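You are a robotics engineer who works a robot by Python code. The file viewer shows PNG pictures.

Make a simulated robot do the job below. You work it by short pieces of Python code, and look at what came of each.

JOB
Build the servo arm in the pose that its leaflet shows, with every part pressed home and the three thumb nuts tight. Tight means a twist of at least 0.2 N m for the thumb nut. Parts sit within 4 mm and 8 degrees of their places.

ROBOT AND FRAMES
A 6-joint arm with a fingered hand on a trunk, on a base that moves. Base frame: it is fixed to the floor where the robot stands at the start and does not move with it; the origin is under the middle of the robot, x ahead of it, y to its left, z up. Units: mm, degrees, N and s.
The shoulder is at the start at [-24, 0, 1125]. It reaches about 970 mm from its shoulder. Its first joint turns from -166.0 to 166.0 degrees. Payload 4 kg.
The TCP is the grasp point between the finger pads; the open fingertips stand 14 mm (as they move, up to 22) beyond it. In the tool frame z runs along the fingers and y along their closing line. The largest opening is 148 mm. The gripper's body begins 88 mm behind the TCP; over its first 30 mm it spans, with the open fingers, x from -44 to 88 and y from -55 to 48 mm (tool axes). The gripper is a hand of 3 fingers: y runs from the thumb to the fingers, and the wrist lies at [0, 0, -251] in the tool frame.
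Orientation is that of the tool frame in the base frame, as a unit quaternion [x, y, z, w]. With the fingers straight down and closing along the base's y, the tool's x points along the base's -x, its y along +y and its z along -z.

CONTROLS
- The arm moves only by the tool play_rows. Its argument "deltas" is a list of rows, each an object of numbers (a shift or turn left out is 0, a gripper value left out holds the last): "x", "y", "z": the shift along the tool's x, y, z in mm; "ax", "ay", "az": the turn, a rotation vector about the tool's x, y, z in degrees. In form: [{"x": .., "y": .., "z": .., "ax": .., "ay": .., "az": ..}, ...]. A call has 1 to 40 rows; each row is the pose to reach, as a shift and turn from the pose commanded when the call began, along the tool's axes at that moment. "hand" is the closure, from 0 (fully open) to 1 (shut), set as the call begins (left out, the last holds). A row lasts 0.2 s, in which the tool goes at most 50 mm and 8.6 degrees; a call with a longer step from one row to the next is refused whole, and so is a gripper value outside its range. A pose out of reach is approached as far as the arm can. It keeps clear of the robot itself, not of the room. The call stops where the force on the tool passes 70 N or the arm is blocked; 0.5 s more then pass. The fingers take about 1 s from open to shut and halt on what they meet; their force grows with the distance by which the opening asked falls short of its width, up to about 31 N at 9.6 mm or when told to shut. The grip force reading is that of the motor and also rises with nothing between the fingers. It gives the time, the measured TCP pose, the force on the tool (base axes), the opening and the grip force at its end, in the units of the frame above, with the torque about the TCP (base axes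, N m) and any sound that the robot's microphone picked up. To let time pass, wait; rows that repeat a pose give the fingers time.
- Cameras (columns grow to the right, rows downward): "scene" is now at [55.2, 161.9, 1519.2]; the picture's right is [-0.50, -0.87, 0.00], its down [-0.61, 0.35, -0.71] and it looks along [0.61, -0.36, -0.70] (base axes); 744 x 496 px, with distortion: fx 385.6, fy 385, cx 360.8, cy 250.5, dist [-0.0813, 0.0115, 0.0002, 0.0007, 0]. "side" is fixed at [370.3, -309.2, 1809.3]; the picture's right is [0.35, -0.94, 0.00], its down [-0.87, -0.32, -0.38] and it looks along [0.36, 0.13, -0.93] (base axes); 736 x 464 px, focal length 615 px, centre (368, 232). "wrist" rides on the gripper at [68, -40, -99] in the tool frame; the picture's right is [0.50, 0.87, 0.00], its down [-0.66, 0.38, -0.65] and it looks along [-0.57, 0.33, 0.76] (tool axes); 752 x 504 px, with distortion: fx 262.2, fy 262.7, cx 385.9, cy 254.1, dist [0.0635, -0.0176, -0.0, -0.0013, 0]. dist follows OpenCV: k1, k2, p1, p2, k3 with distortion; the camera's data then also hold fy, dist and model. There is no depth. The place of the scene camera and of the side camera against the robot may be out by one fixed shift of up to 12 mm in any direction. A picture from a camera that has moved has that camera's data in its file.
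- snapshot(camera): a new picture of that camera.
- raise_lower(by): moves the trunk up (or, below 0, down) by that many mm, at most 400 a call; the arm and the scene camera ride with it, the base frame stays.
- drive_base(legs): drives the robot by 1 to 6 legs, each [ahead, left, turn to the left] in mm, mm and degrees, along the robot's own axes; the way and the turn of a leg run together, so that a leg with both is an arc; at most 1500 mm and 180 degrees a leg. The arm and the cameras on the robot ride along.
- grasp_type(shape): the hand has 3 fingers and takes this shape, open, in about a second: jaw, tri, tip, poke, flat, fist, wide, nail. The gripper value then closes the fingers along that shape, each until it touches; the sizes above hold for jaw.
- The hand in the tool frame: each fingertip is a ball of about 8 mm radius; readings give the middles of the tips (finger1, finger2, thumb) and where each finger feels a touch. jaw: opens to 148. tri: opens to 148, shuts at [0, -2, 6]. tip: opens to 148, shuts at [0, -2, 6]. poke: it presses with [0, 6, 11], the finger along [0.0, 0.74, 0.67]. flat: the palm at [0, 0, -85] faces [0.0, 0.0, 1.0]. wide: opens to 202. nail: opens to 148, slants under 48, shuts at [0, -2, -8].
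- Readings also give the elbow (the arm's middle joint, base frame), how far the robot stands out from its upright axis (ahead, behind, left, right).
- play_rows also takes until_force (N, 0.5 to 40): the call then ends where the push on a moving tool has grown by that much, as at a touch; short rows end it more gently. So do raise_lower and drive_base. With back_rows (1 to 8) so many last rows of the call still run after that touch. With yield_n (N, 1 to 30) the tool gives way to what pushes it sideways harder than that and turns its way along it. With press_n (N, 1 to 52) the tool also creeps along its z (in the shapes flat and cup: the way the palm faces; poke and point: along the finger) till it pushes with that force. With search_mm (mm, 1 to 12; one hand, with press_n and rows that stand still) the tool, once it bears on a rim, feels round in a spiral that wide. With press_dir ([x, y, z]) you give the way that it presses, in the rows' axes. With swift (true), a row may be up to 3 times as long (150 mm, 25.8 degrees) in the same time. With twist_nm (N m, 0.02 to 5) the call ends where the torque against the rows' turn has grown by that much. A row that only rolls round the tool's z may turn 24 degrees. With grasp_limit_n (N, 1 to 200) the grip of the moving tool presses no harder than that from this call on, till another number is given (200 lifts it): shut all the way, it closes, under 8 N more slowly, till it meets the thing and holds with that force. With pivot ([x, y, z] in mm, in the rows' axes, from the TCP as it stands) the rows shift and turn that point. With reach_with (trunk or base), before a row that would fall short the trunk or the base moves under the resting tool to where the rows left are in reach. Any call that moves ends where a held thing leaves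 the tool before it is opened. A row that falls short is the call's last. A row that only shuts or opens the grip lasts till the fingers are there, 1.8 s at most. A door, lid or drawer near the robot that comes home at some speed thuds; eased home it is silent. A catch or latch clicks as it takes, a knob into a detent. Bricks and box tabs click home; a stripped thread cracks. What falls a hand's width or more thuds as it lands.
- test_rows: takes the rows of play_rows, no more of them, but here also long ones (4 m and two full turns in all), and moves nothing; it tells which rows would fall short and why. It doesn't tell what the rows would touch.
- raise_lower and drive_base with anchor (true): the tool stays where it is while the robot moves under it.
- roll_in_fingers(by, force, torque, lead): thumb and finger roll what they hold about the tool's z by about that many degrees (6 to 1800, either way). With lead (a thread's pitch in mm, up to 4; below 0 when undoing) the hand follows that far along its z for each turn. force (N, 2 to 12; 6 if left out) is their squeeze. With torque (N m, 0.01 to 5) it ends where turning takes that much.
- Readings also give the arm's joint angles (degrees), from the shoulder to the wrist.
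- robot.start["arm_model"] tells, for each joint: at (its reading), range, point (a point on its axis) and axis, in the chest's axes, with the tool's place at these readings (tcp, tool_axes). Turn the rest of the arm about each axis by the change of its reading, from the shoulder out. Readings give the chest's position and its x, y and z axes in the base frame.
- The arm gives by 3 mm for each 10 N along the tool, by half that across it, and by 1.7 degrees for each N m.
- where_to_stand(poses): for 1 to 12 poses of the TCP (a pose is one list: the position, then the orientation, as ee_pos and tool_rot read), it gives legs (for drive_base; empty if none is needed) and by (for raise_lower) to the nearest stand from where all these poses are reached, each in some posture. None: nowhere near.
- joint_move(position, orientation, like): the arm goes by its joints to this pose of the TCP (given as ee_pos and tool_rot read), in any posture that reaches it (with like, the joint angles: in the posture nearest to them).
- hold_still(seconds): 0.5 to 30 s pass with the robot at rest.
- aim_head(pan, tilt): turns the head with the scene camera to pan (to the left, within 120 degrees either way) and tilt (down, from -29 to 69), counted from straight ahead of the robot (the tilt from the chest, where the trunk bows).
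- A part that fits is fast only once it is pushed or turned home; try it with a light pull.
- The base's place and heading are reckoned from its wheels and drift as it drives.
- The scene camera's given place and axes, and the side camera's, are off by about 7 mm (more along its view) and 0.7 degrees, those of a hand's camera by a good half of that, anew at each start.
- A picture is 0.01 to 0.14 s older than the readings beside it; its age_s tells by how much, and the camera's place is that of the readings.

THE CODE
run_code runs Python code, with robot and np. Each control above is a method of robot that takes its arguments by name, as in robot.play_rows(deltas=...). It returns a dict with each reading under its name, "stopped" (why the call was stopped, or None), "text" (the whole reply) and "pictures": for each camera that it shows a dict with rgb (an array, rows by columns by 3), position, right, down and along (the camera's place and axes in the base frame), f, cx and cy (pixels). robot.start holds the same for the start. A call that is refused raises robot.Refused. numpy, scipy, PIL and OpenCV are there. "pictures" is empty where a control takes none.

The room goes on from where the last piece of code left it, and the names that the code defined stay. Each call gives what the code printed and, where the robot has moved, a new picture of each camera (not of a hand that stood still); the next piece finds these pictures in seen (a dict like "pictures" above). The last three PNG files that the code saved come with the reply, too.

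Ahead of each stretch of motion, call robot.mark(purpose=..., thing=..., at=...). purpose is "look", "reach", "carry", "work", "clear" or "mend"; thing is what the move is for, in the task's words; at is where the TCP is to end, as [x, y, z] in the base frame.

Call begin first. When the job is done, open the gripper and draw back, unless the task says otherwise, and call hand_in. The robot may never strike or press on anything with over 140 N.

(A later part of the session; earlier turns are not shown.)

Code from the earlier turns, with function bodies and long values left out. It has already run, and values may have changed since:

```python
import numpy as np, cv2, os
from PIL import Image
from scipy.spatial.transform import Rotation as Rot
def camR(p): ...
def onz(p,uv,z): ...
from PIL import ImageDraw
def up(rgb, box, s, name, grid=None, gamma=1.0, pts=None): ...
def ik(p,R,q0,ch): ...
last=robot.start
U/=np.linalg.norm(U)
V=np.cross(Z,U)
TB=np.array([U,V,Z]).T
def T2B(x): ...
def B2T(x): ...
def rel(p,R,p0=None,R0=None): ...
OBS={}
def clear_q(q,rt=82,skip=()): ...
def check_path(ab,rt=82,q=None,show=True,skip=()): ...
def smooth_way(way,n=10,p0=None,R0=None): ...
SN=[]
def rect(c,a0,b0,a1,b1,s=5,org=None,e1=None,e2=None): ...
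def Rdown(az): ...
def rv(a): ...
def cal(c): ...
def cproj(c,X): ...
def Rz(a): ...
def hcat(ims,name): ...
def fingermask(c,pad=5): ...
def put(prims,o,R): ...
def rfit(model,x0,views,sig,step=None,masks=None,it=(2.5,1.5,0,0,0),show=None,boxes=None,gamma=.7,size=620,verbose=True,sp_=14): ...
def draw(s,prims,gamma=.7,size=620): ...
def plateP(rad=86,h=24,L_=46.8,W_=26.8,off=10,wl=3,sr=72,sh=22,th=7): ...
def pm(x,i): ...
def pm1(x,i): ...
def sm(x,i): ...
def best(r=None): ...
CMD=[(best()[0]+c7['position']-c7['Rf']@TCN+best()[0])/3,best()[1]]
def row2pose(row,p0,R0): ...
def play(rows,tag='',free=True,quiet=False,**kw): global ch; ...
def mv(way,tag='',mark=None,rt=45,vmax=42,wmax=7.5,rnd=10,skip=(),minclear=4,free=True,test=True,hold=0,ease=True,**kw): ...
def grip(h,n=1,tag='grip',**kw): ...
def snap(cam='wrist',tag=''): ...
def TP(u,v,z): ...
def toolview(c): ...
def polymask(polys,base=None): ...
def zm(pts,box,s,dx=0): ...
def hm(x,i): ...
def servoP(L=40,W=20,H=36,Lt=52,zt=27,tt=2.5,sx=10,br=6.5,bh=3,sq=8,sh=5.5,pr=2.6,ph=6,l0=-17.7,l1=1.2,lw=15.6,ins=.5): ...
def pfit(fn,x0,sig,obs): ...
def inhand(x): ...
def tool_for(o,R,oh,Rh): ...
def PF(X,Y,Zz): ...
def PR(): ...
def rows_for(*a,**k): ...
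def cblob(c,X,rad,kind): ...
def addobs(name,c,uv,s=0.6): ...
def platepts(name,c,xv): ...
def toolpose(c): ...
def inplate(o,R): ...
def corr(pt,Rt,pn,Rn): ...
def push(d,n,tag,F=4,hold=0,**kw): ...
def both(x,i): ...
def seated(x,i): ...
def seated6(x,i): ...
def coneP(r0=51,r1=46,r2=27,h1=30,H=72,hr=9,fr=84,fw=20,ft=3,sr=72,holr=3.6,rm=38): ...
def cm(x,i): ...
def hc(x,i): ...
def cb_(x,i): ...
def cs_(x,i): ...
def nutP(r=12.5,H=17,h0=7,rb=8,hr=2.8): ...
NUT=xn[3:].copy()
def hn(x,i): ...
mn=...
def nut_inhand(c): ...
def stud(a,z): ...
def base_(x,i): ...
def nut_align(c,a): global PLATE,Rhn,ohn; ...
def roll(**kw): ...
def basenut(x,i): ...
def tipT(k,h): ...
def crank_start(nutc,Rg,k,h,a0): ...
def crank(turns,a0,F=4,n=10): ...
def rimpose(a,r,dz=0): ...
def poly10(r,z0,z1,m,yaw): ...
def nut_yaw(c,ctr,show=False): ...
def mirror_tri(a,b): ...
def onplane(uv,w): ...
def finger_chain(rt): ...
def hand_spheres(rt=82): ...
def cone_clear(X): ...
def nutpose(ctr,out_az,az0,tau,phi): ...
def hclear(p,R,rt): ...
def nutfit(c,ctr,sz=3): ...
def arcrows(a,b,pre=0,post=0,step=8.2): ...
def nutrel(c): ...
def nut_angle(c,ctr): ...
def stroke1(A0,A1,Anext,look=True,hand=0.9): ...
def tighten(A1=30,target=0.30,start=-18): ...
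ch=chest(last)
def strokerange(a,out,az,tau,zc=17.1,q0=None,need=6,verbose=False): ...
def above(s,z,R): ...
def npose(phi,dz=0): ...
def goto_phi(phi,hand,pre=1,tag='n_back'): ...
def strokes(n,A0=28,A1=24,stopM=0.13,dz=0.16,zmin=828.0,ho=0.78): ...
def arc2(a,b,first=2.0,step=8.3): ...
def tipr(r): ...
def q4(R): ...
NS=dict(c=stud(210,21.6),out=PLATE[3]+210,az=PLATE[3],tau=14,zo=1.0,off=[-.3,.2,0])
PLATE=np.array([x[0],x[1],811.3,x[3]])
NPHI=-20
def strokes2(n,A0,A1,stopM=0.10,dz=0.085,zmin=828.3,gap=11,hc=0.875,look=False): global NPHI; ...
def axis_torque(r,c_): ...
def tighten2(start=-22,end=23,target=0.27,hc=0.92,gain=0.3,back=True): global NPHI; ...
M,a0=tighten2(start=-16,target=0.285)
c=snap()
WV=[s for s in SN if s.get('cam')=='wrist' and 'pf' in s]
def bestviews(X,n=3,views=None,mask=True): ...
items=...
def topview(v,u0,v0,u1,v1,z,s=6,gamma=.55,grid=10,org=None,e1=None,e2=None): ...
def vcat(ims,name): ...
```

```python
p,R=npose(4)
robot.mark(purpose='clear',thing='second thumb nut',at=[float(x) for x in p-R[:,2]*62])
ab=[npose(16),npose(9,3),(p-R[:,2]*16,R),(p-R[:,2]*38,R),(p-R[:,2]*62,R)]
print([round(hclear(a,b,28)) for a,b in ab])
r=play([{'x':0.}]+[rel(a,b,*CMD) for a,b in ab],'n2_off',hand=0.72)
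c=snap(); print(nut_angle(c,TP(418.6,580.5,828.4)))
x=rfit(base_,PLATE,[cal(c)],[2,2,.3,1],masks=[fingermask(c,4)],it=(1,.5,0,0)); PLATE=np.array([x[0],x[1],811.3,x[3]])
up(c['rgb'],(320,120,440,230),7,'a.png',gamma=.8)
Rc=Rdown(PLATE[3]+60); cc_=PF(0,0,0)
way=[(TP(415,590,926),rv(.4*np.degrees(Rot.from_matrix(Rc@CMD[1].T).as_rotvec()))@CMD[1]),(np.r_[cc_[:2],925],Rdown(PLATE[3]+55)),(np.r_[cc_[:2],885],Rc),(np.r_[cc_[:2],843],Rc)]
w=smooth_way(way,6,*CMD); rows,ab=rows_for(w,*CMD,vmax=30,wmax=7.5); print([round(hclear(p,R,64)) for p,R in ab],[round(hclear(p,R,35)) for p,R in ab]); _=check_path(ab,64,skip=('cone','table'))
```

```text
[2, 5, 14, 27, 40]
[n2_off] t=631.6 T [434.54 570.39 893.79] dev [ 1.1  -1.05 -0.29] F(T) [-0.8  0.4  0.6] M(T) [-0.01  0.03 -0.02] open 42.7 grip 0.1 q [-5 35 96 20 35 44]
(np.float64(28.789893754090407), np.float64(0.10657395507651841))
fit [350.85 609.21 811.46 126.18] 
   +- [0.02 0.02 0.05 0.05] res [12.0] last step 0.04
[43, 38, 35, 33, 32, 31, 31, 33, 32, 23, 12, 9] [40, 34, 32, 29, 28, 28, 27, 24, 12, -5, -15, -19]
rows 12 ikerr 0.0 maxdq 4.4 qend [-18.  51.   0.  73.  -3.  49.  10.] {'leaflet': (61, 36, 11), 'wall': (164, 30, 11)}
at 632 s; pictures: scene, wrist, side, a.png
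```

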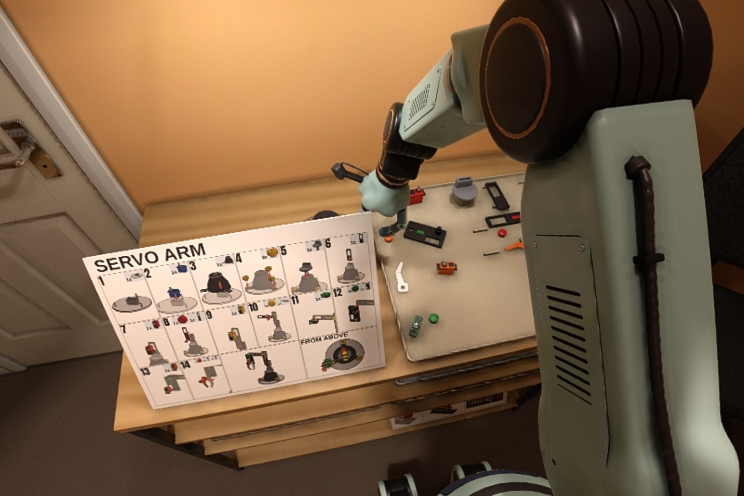

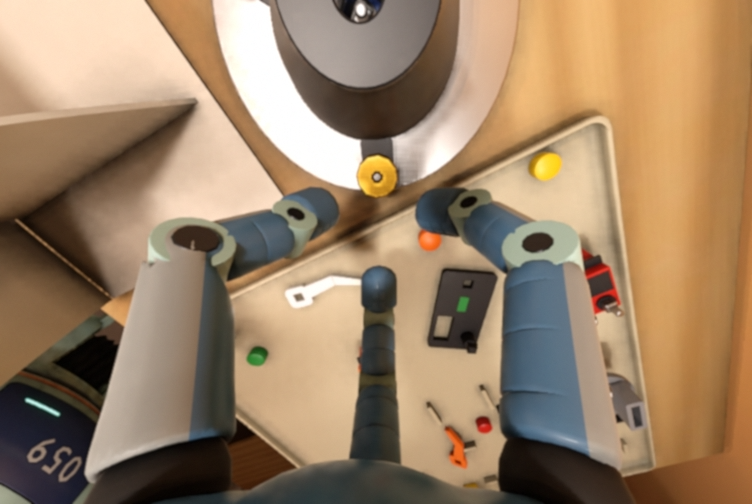

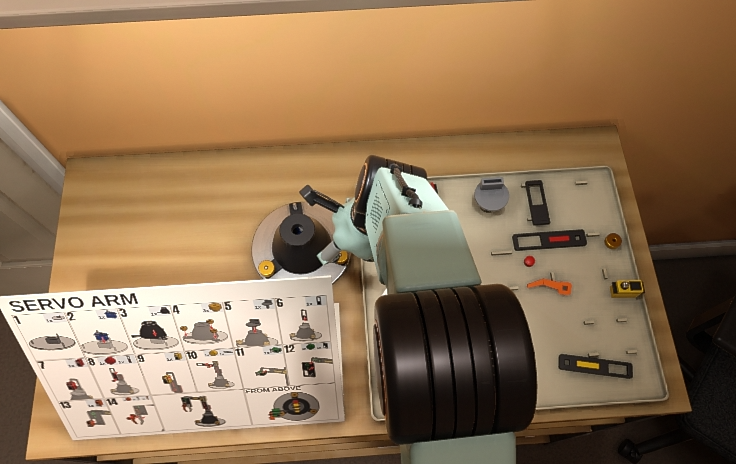

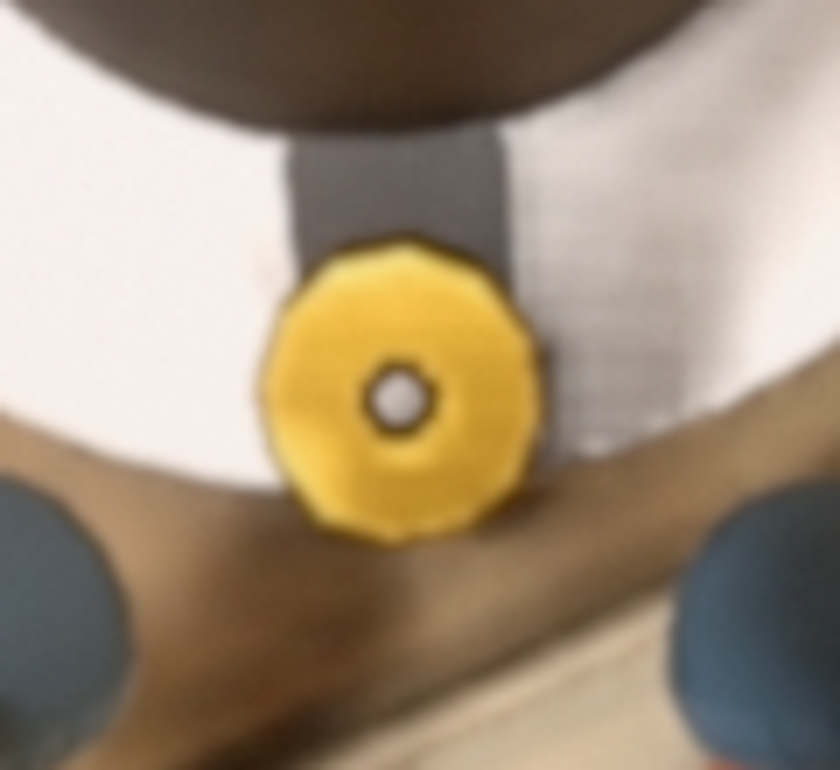

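```python
mv(way,'cone_grasp',mark=('reach','base (cone on its plate)'),rt=64,skip=('cone','table'),hand=0.24,vmax=30,rnd=6)
r=grip(0.5,1)
robot.mark(purpose='work',thing='base (cone on its plate)',at=[float(x) for x in CMD[0]+T2B([1,8,1])])
rows=[rel(CMD[0]+T2B([1,8.0,0])*a/70+[0,0,1.0*min(1,a/14)],Rz(-a)@CMD[1],*CMD) for a in (2,7,14,22,30,38,46,54,62,67,70)]
r=play(rows,'turn2',free=False); print(r['fingertips'])
c=snap(); x=rfit(base_,PLATE+[1,7,0,-63.5],[cal(c)],[2,2,.3,5],masks=[fingermask(c,4)],it=(3,2,1,.5,0,0),show='a.png')
```

```text
[cone_grasp] t=634.3 T [350.18 609.24 842.3 ] dev [-0.68  0.04 -0.7 ] F(T) [-0.5  0.7  0. ] M(T) [-0.01  0.   -0.02] open 111.1 grip 0.1 q [-18  51  73  -3  49  10]
[grip] t=635.5 T [349.33 610.48 843.75] dev [-1.32  1.26  0.96] F(T) [-1.3  2.9  1.3] M(T) [ 0.06  0.01 -0.01] open 84.6 grip 31.2 q [-18  51  73  -3  49  10]
   meanF(T) [-0.28  1.08  0.1 ]
   tips [[41.7, 23.8, 5.7], [-43.2, 23.3, 6.1], [0.7, -52.4, 5.0]] touch [[38.2, 21.3, 6.7], [-39.5, 22.4, 7.4], [-1.3, -46.9, 6.6]]
[turn2] t=638.2 T [351.7  617.61 844.8 ] dev [0.05 0.4  1.01] F(T) [ 0.1 -0.3  1. ] M(T) [-0.04  0.01  0.82] open 83.5 grip 30.7 q [-17  52  71  -3  50  78]
[[36.3, 22.1, 5.1], [-46.4, 24.2, 5.7], [0.7, -52.4, 5.0]]
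fit [351.28 613.62 810.56  61.39] 
   +- [0.03 0.04 0.06 0.05] res [18.2] last step 0.31
at 638 s; pictures: scene, wrist, side, a.png
```

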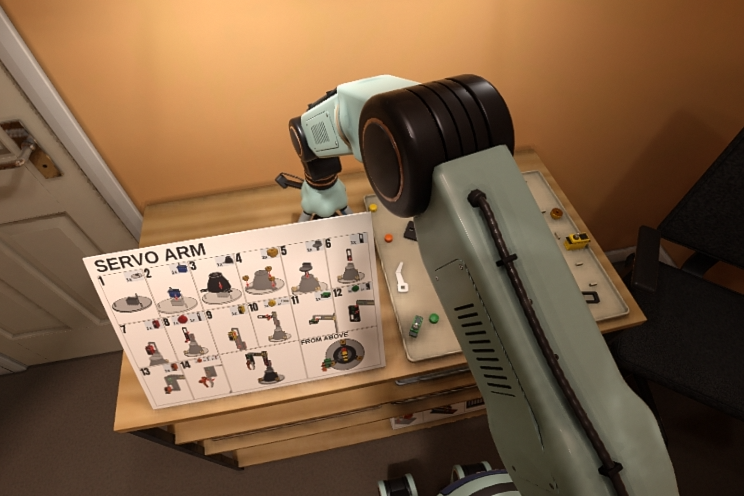

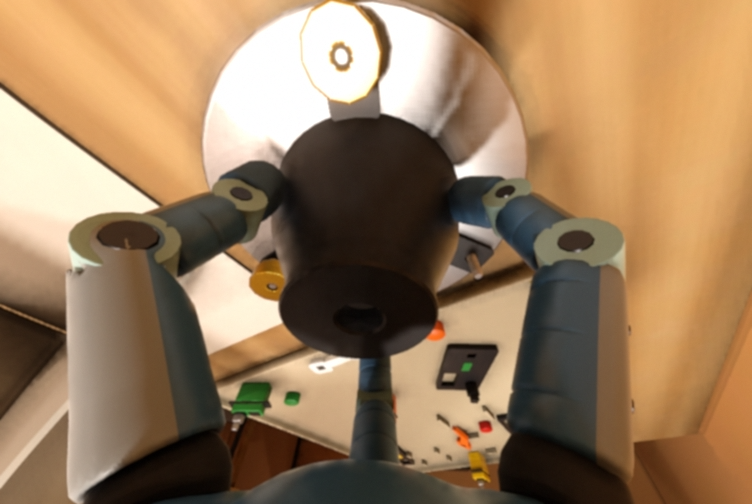

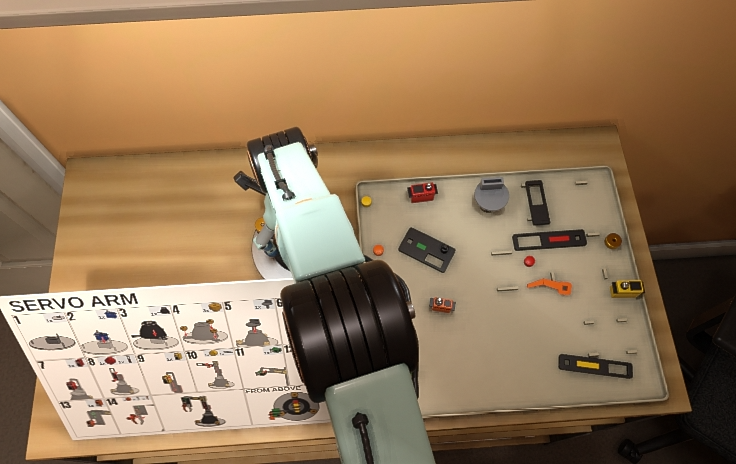

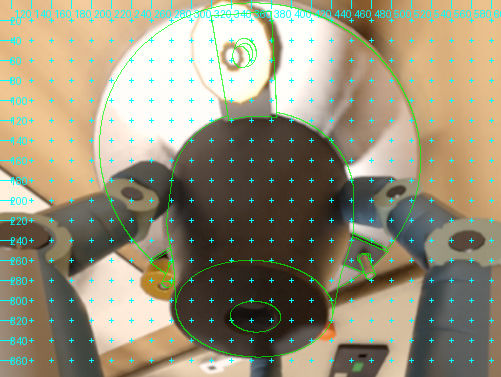

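```python
NUTS=[90,210]
def base2(x,i=0):
    o=T2B(x[:3]); R=TB@Rz(x[3]); P_=base_(x,i)
    for a in NUTS: P_+=put(nutP(*NUT),o+R@np.array([72*np.cos(np.radians(a)),72*np.sin(np.radians(a)),4.6]),R)
    return P_
x=rfit(base2,x,[cal(c)],[2,2,.3,2],masks=[fingermask(c,4)],it=(2,1,.5,0,0))
PLATE=np.array([x[0],x[1],811.3,x[3]]); OBS['cone']=(PF(0,0,37),TB,np.array([24.,24,38]))
p,R=CMD[0].copy(),CMD[1].copy()
robot.mark(purpose='clear',thing='base (cone on its plate)',at=[float(x) for x in p+[0,0,70]])
rows=[rel(p,Rz(3)@R,*CMD)]*2+[rel(p+[0,0,z]+T2B([u,0,0]),Rz(3)@R,*CMD) for z,u in ((6,0),(24,0),(50,0),(74,6))]
r=play(rows,'cone_rel',hand=0.26)
N3=np.array([888.8,574.4])
way=[(TP(440,615,945),Rdown(115)),(TP(760,590,945),Rdown(100)),(TP(*N3,915),Rdown(95)),(TP(*N3,872),Rdown(95))]
mv(way,'to_n3',mark=('reach','third thumb nut'),rt=30,hand=0.76,skip=('cone',))
c=snap(); ctr,pr=nutfit(c,TP(*N3,823.5-5.2),1); print(B2T(ctr))
topview(cal(c),835,535,935,625,811,8,gamma=.8).save('a.png')
```

```text
fit [350.75 612.52 811.43  60.3 ] 
   +- [0.02 0.02 0.03 0.03] res [15.8] last step 0.11
[cone_rel] t=639.8 T [358.28 616.72 918.45] dev [ 0.62 -0.5   0.67] F(T) [ 0.5 -0.6 -0.6] M(T) [ 0.03 -0.    0.  ] open 109.6 grip 0.0 q [-17  44  72  -2  57  75]
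[to_n3] t=643.2 T [890.02 573.63 871.73] dev [ 1.22 -0.77 -0.27] F(T) [-0.2 -0.   0.1] M(T) [0.01 0.02 0.  ] open 36.6 grip 0.0 q [31 60 49  5 64 49]
fit [888.98 573.19 817.43] 
   +- [0.1  0.16 0.31] res [4.9] last step 0.15
[888.98 573.19 817.43]
at 643 s; pictures: scene, wrist, side, a.png
```

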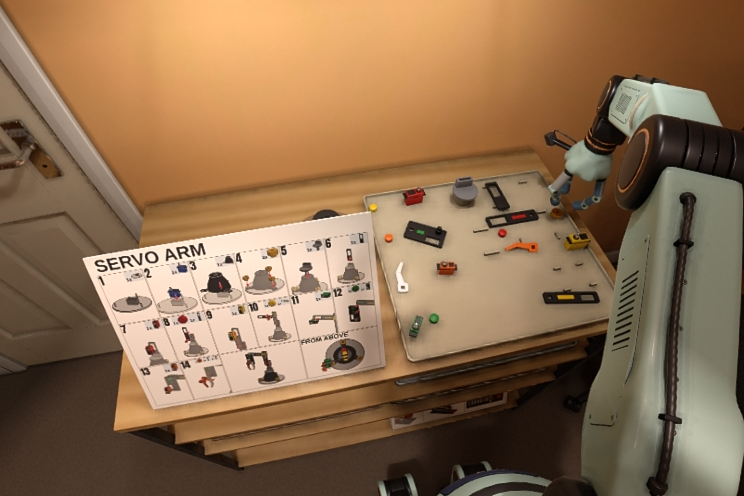

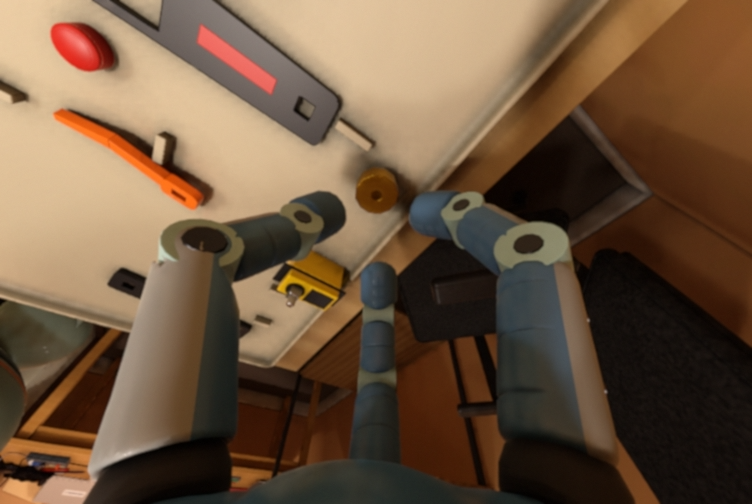

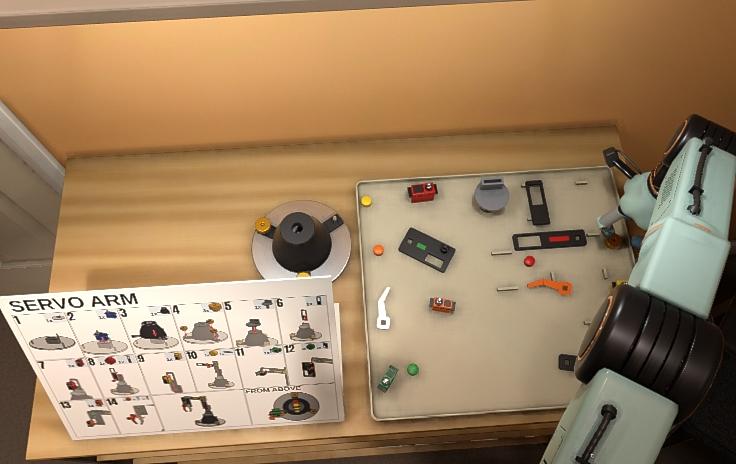

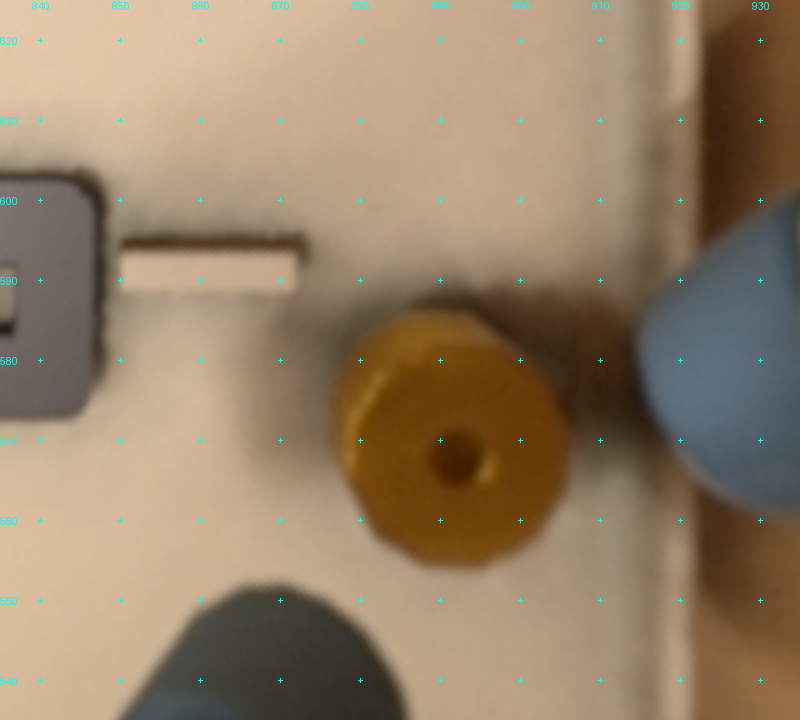

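```python
cpre=c; Rt=Rdown(95); pn,Rn=toolpose(c)
pt=TP(888.8,573.7,824.6)-Rt@[-1.1,.8,0]*0.5
pc,Rc=corr(pt,Rt,pn,Rn)
mv((pc,Rc),'n3_down',rt=26,skip=('table',),vmax=20)
r=grip(0.9,1)
c=snap(); xx=rfit(hn,[-1,0.5,last['ee_pos'][2]-823.5,0,0],[toolview(c)],[1,1,.5,.5,.5],step=[.25]*3+[1,1],masks=[mn],it=(1,.5,0,0,0)); ohn=xx[:3]+[0,0,17.8]
pn,Rn=toolpose(c); print(B2T(pn+Rn@xx[:3])); Rpick=Rn.copy(); cpick=c
up(c['rgb'],(345,190,415,275),9,'a.png',gamma=.7,grid=10)
```

```text
[n3_down] t=644.5 T [885.96 574.72 824.55] dev [-0.93  1.04  0.33] F(T) [ 0.4 -0.3 -0.3] M(T) [-0.    0.02 -0.01] open 36.6 grip 0.2 q [30 65 48  4 61 49]
[grip] t=645.8 T [886.09 574.76 824.52] dev [-0.52  0.76  0.2 ] F(T) [-0.1  0.6  0.7] M(T) [-0.01  0.02 -0.03] open 28.5 grip 30.8 q [30 65 48  4 61 49]
   meanF(T) [-0.06 -0.01  0.28]
   tips [[15.2, 6.9, 3.3], [-16.4, 10.2, 4.5], [0.6, -16.4, 2.8]] touch [[10.4, 7.2, 2.8], [-12.3, 8.0, 3.8], [-1.1, -11.7, 2.1]]
fit [-1.06  0.72 -0.09 -0.09 -0.14] 
   +- [0.21 0.14 0.27 0.46 0.47] res [6.4] last step 0.15
[886.81 574.53 824.84]
at 646 s; pictures: scene, wrist, side, a.png
```

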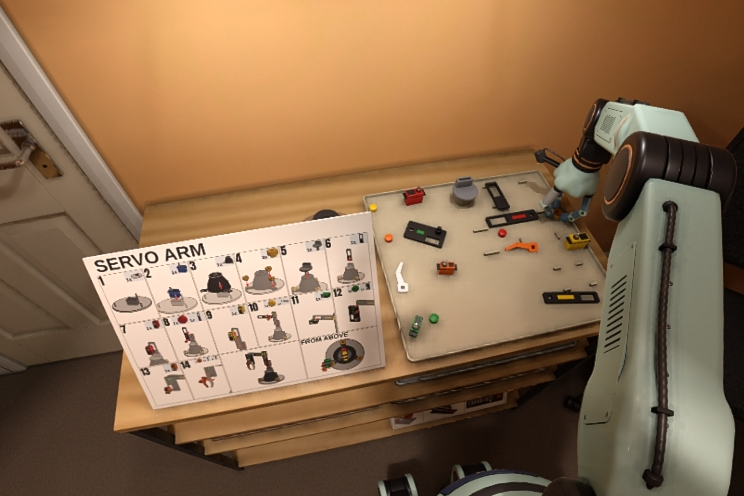

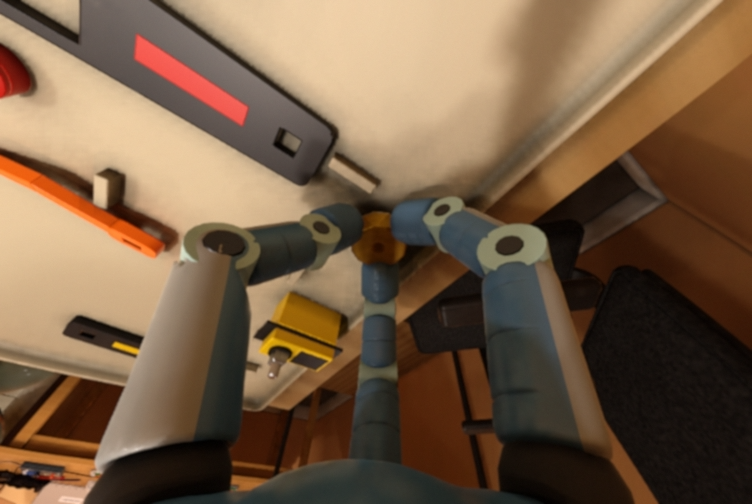

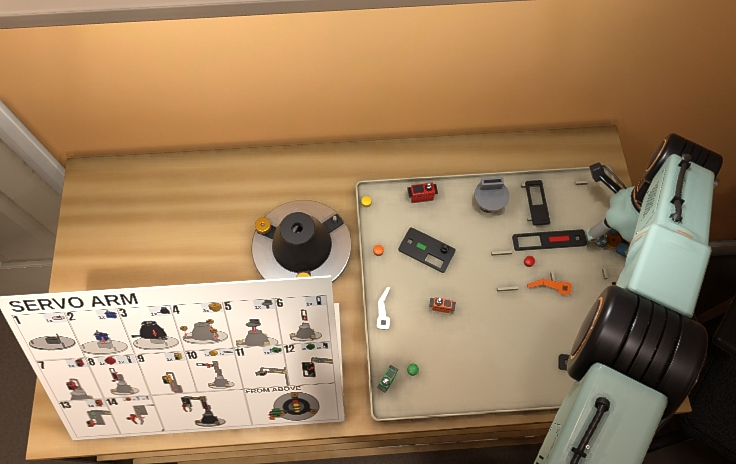

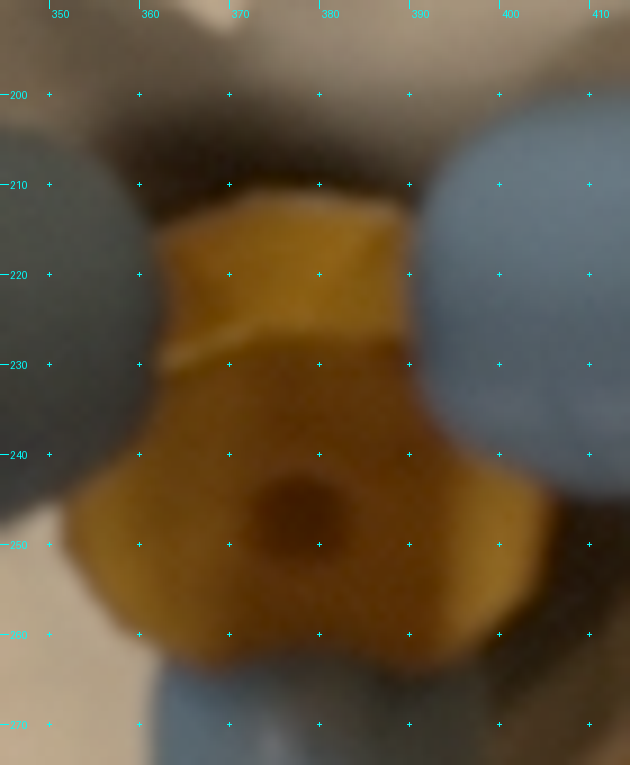

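```python
AZ=PLATE[3]; s=stud(330,0); R_=Rdown(AZ+8)
way=[(TP(886,575,905),Rdown(93)),(TP(660,610,930),Rdown(80)),(TP(440,650,912),R_),(above(s,888,R_),R_),(above(s,862,R_),R_)]
w=smooth_way(way,10,*CMD); rows,ab=rows_for(w,*CMD,vmax=42,wmax=7.5); print([round(hclear(p,R,18)) for p,R in ab])
mv(way,'n3_carry',mark=('carry','third thumb nut'),rt=18,skip=('cone','table'),hold=1)
c=snap(); v=cal(c); pn,Rn=toolpose(c)
m=polymask([[(350,208),(410,208),(412,270),(348,270)]],fingermask(c,4))
x=rfit(base2,PLATE,[v],[2,2,.3,1],masks=[m],it=(1,.5,0,0))
s0=T2B(x[:3])+TB@Rz(x[3])@[72*np.cos(np.radians(330)),72*np.sin(np.radians(330)),0]
xx=rfit(hn,[-1,0.7,0,0,0],[toolview(c)],[1,1,.3,.5,.5],step=[.25]*3+[1,1],masks=[mn],it=(1,.5,0,0,0))
print('stud',B2T(s0),'nut',B2T(pn+Rn@ohn))
up(c['rgb'],(345,170,415,270),9,'a.png',gamma=.7,pts=list(cproj(v,[s0+[0,0,z] for z in (4.6,22)]))+list(cproj(v,[pn+Rn@(ohn-[0,0,17.8])])),grid=10)
```

```text
[434, 436, 407, 369, 331, 295, 258, 221, 183, 146, 111, 77, 47, 20, 14]
[n3_carry] t=649.2 T [412.84 650.17 861.23] dev [ 0.2   0.07 -0.77] F(T) [ 0.1 -0.2  0.1] M(T) [ 0.01 -0.04  0.  ] open 28.3 grip 31.1 q [-11  53  64  -2  55 120]
fit [350.98 612.39 811.91  61.67] 
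   +- [0.03 0.02 0.04 0.03] res [13.0] last step 0.24
fit [-2.75  0.84 -0.35 -0.04  0.33] 
   +- [0.17 0.12 0.21 0.46 0.46] res [8.6] last step 0.08
stud [412.26 650.19 811.91] nut [413.63 649.55 843.45]
at 649 s; pictures: scene, wrist, side, a.png
```

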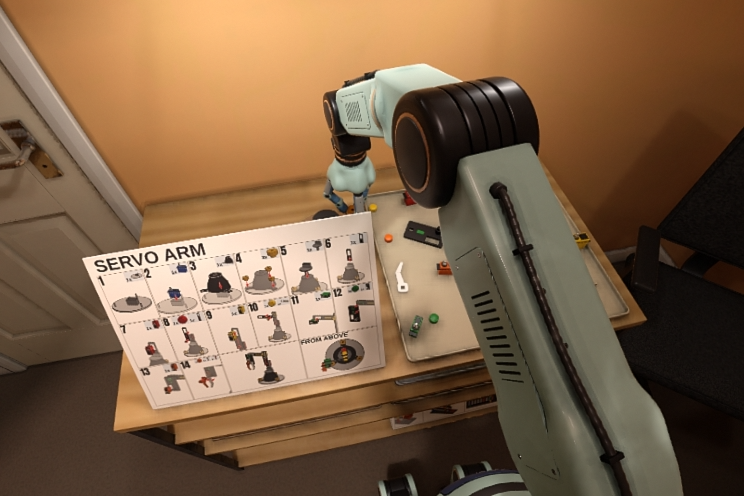

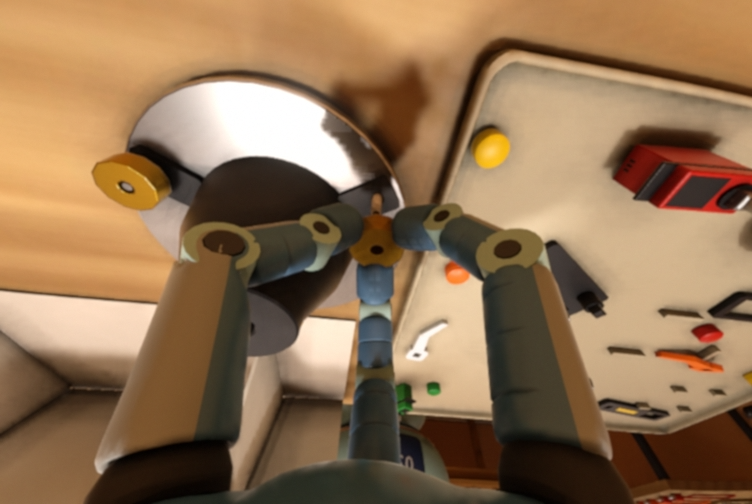

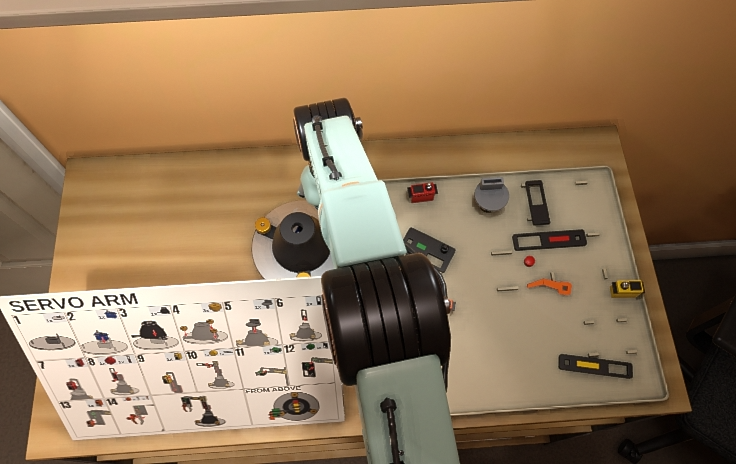

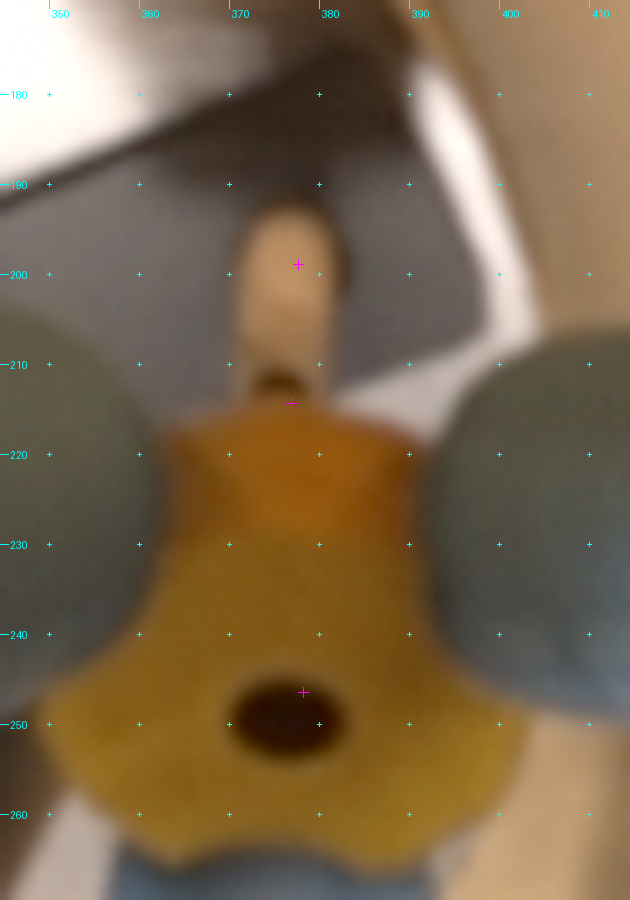

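```python
sa=onz(v,(376.4,196.5),815.9); sb=onz(v,(375.6,213.3),833.3); print(B2T(sa),B2T(sb),B2T(s0))
ohn=xx[:3]+[0,0,17.8]; na=pn+Rn@ohn; nb=onz(v,(376.5,249.4),(pn+Rn@xx[:3])[2])+Rn[:,2]*17.8; print(B2T(na),B2T(nb))
d=(sa+sb*2+s0)/4-(na+nb)/2; d[2]=0; print(B2T(d))
PLATE=np.array([x[0],x[1],811.3,x[3]])
rows=[rel(CMD[0]+d+[0,0,-z],CMD[1],*CMD) for z in (2,5,7,8.5,9.5,10.5,11.5,13,15,17,19,21,22.5,23.5,24.5)]
r=play(rows,'n3_on',free=False,until_force=4)
c2=snap(); up(c2['rgb'],(345,190,415,275),9,'a.png',gamma=.7,grid=10)
```

```text
[411.3  651.36 815.9 ] [411.46 650.39 833.3 ] [412.26 650.19 811.91]
[413.12 647.93 843.71] [413.05 647.82 843.71]
[-1.47  2.71  0.  ]
[n3_on] t=652.9 T [411.09 651.37 837.67] dev [-0.14 -1.46  0.4 ] F(T) [ 0.4 -4.3  0.2] M(T) [-0.01 -0.   -0.01] open 27.8 grip 30.6 q [-12  56  63  -2  54 120]
   STOP: stopped in row 15: the force on the tool changed by as much as was asked; the commanded pose now lies on the row's line, as far along as the tool got
at 653 s; pictures: scene, wrist, side, a.png
```

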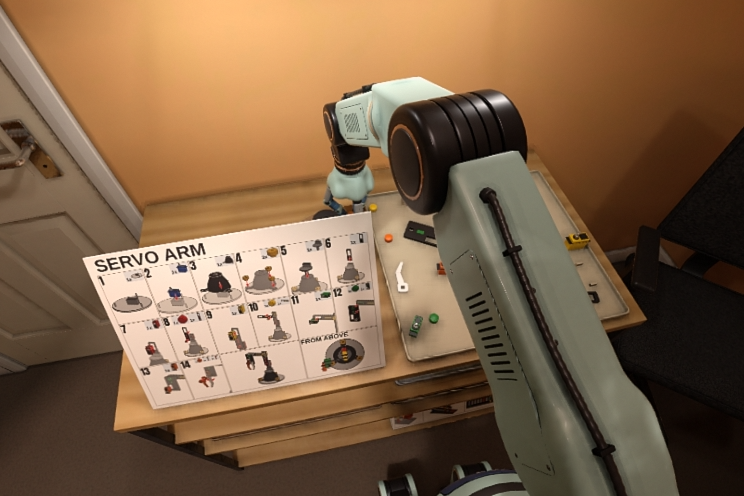

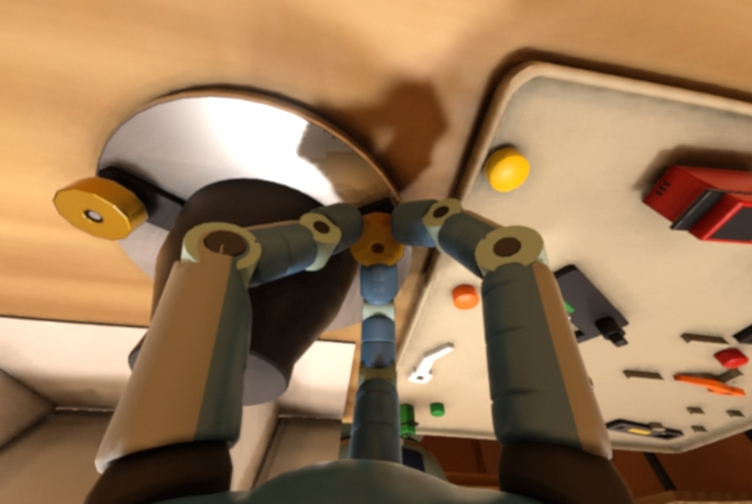

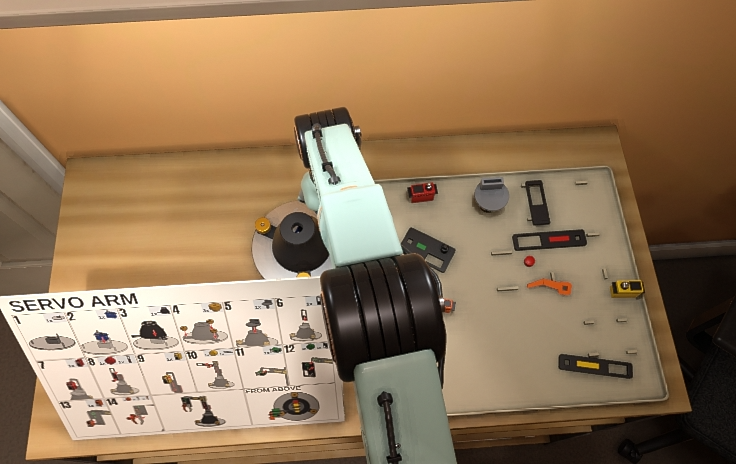

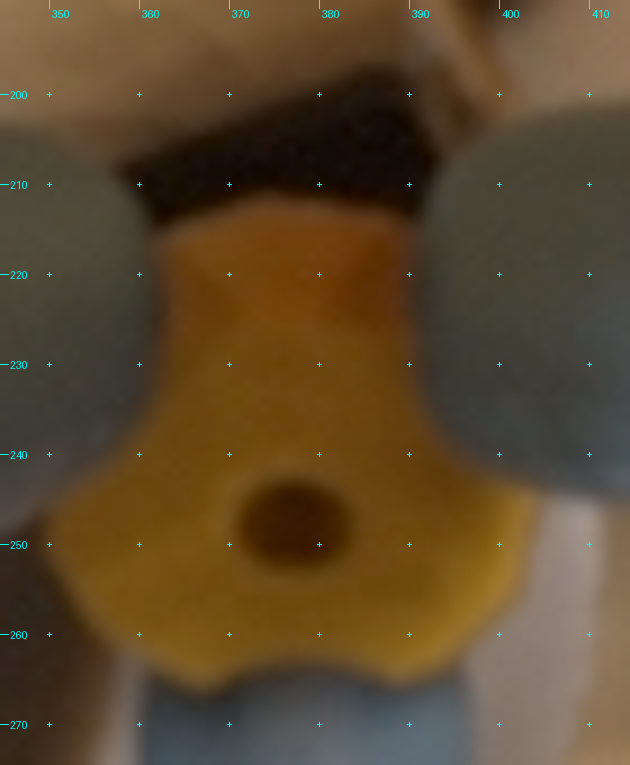

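```python
v=cal(c2); pn,Rn=toolpose(c2); nt=onz(v,(377.2,247.6),pn[2]+.2); print(B2T(nt))
NS=dict(c=np.r_[nt[:2],832.7],out=PLATE[3]+330,az=PLATE[3],tau=14,zo=0.6,off=[-1.1,.8,0])
NS['c'][2]=828.4; L=[]
for ph in (-26,-24,-22,22,24,26):
    p,R=npose(ph); q,e=ik(p,R,last['joint angles'],ch); cl=clear_q(q,24,skip=('cone','table'))
    L.append((ph,round(float(hclear(p,R,19)),1),round(e,1),round(cl['leaflet'][0]),round(cl['wall'][0]),int(q[6])))
print(L); NS['c'][2]=832.7
robot.mark(purpose='work',thing='third thumb nut',at=[float(x) for x in npose(0)[0]])
ax=np.r_[NS['c'][:2],CMD[0][2]]
rows=[rel(ax+Rz(-a)@(CMD[0]-ax)+T2B([0,-.5,-.8]),Rz(-a)@CMD[1],*CMD) for a in (7,14,21)]
r=play(rows,'n3_first',free=False)
rows,ab=rows_for([npose(0),npose(-22)],CMD[0],CMD[1],vmax=20,wmax=8.0,ease=False)
r=play([{'x':0.}]+rows,'n_back',hand=1-(r['opening']+11)/148); NPHI=-22; print(tipr(r),r.get('touch'))
c=snap(); ctr,_=nutfit(c,NS['c'],1); print(B2T(ctr),B2T(NS['c']))
```

```text
[410.9  650.29 837.95]
[(-26, -1.1, np.float64(0.0), 67, 65, 94), (-24, -0.3, np.float64(0.0), 69, 64, 96), (-22, 0.5, np.float64(0.0), 71, 63, 97), (22, 0.1, np.float64(0.0), 89, 77, 133), (24, -0.6, np.float64(0.0), 89, 79, 135), (26, -1.4, np.float64(0.0), 89, 81, 137)]
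[n3_first] t=654.0 T [411.35 651.56 836.82] dev [-0.28  0.2   0.  ] F(T) [ 0.6 -0.4  3.7] M(T) [-0.05 -0.01  0.02] open 28.0 grip 31.4 q [-11  56  63  -2  54 142]
[n_back] t=656.4 T [411.02 653.61 839.29] dev [0.01 1.08 0.79] F(T) [ 0.5 -0.   0.4] M(T) [ 0.01 -0.04 -0.05] open 39.6 grip 0.0 q [-8 66 42  8 75 98]
[26.43 27.12 27.  ] None
fit [411.54 651.41 833.06] 
   +- [0.05 0.23 0.23] res [6.6] last step 0.17
[411.54 651.41 833.06] [410.9  650.29 832.7 ]
at 656 s; pictures: scene, wrist, side
```

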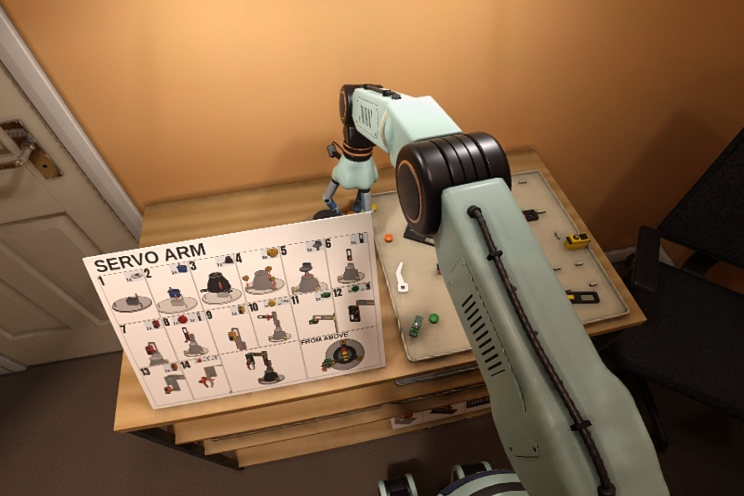

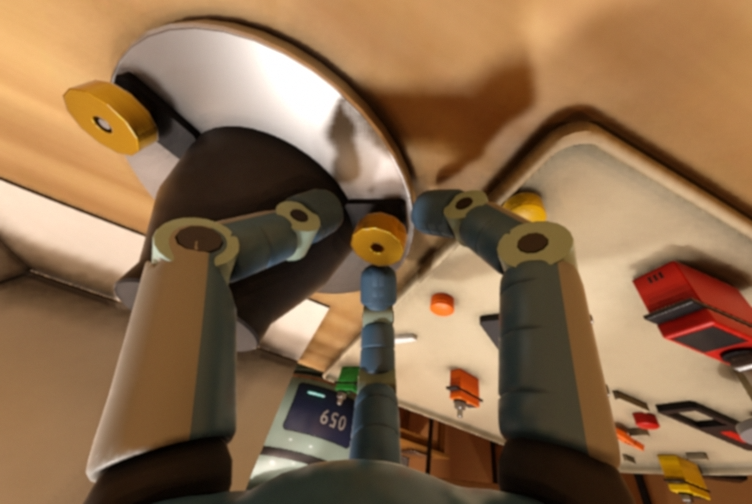

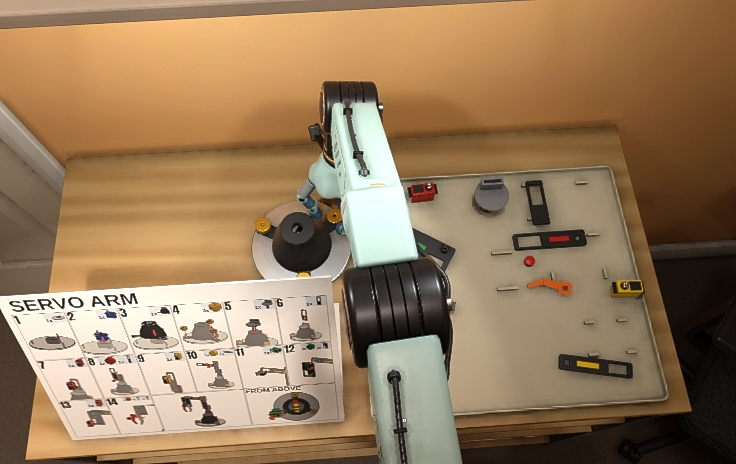

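```python
NS['c']=TP(411.3,650.6,832.7); t0=last['time_s']
print('ang %.1f'%nut_angle(c,ctr)[0])
ok=strokes2(6,24,23,dz=0.125,hc=0.895,look=True); print(ok,last['time_s']-t0,NPHI)
c=snap(); ctr,_=nutfit(c,NS['c'],1); print(B2T(ctr),B2T(NS['c']))
```

```text
ang 26.2
0:0.02(2,-2,1) o26.9 g31   back None None [None, None, [-5.3, -31.6, 9.9]] [1.3 0.3 0.3]
ang 16.4 | 1:0.04(2,-2,1) o29.7 g31   back None None [None, None, [-5.2, -31.3, 11.4]] [ 1.6  2.2 -0.4]
ang 27.6 | 2:0.01(2,-1,0) o27.5 g31   back None None [None, None, [-5.4, -32.0, 10.4]] [0.2 1.9 0.6]
ang 8.6 | 3:0.01(3,2,-0) o29.8 g31   back None None [None, None, [-5.1, -32.2, 13.2]] [ 1.4  1.7 -0.4]
ang 25.1 | 4:0.04(2,2,1) o23.5 g25   back None None [None, None, [-4.8, -31.9, 7.9]] [0.4 0.8 1. ]
ang 7.3 | 5:0.00(1,-0,0) o23.4 g19   back None None [None, None, [-5.1, -32.3, 8.5]] [-0.2  0.6  1.2]
ang 25.0 | True 27.100000000000023 -24
fit [410.9  651.26 832.12] 
   +- [0.06 0.27 0.27] res [6.8] last step 0.13
[410.9  651.26 832.12] [411.3  650.6  831.95]
at 683 s; pictures: scene, wrist, side
```

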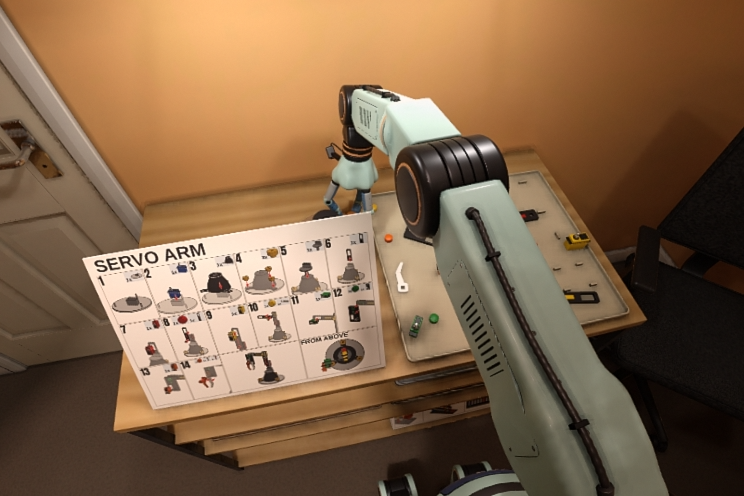

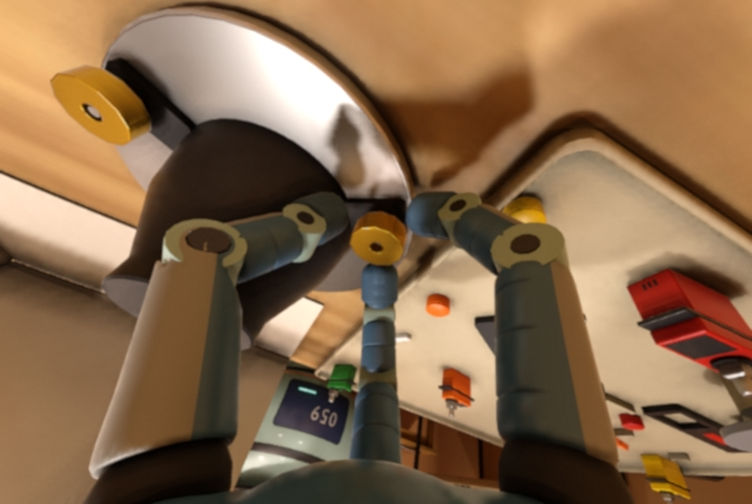

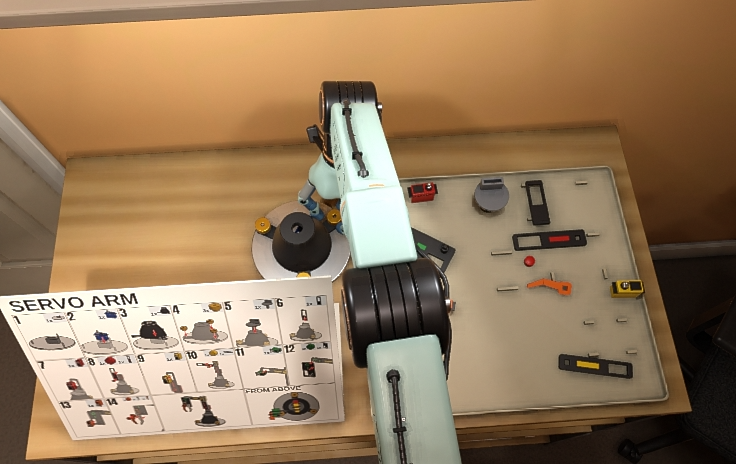

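```python
NS['c']=TP(411.6,650.9,832.0); t0=last['time_s']
ok=strokes2(12,20.5,24,dz=0.125,hc=0.895); print(ok,last['time_s']-t0,NPHI)
c=snap(); ctr,_=nutfit(c,NS['c'],1); print(B2T(ctr),B2T(NS['c']))
```

```text
0:0.02(1,-3,-1) o23.5 g26   1:0.02(2,-3,0) o22.8 g24   2:0.07(2,-1,-0) o23.2 g24   3:0.02(2,-2,-0) o22.2 g20   4:0.03(1,-0,1) o23.4 g26   5:0.04(2,1,-0) o23.4 g26   6:0.04(2,-2,0) o23.4 g25   7:0.06(2,-3,1) o24.7 g24   8:0.01(1,-1,-3) o22.6 g21   9:0.04(1,-2,-1) o22.9 g24   10:0.04(2,-0,0) o24.1 g26   11:0.06(1,-2,-0) o23.9 g27   True 55.799999999999955 -20.5
fit [411.4  651.65 831.22] 
   +- [0.05 0.16 0.16] res [7.7] last step 0.11
[411.4  651.65 831.22] [411.6 650.9 830.5]
at 739 s; pictures: scene, wrist, side
```

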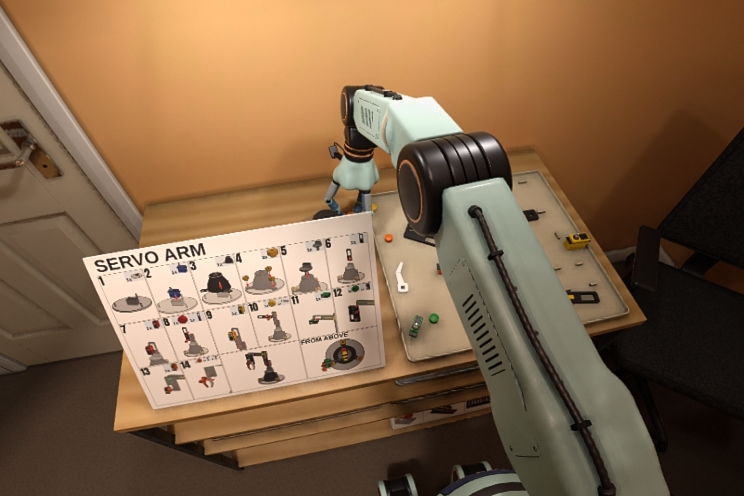

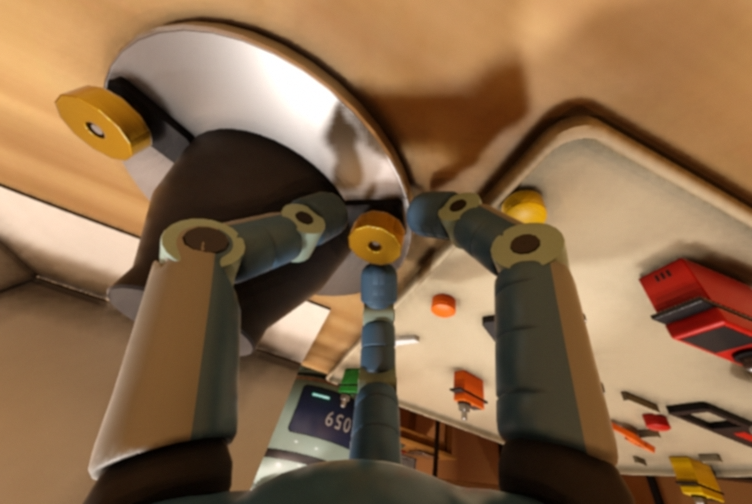

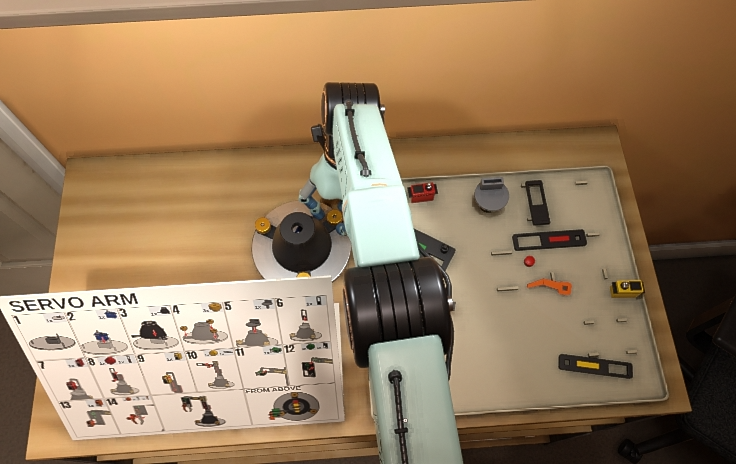

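```python
NS['c']=TP(411.8,650.7,830.7); t0=last['time_s']
ok=strokes2(22,20.5,24,dz=0.115,hc=0.895,stopM=0.115); print(ok,last['time_s']-t0,NPHI)
c=snap(); up(c['rgb'],(320,180,440,290),7,'a.png',gamma=.8)
```

```text
0:0.01(-0,-2,-1) o23.5 g18   1:0.04(1,-1,-2) o22.4 g22   2:0.07(0,-2,0) o23.6 g26   3:0.00(1,-3,1) o22.6 g21   4:0.04(2,-1,-0) o23.3 g17   5:0.03(1,-0,-2) o22.6 g17   6:0.08(1,-2,-1) o23.6 g27   7:0.01(0,-0,0) o22.4 g16   8:0.04(-0,-2,-0) o21.8 g14   9:0.02(1,0,-2) o22.5 g19   10:0.07(1,-4,0) o23.3 g24   11:0.06(1,-3,0) o23.3 g25   12:0.04(1,-1,-3) o23.9 g28   13:0.02(-1,-2,1) o23.1 g25   14:0.02(-2,-2,0) o22.3 g20   15:0.01(1,-2,-1) o23.1 g24   16:0.06(1,-3,0) o23.0 g21   17:0.00(1,-4,-1) o23.3 g25   18:0.02(1,-4,-0) o26.6 g31   19:0.05(1,-3,-0) o28.6 g31   20:0.13(-0,-5,0) o26.4 g31   False 97.90000000000009 24
at 837 s; pictures: scene, wrist, side, a.png
```

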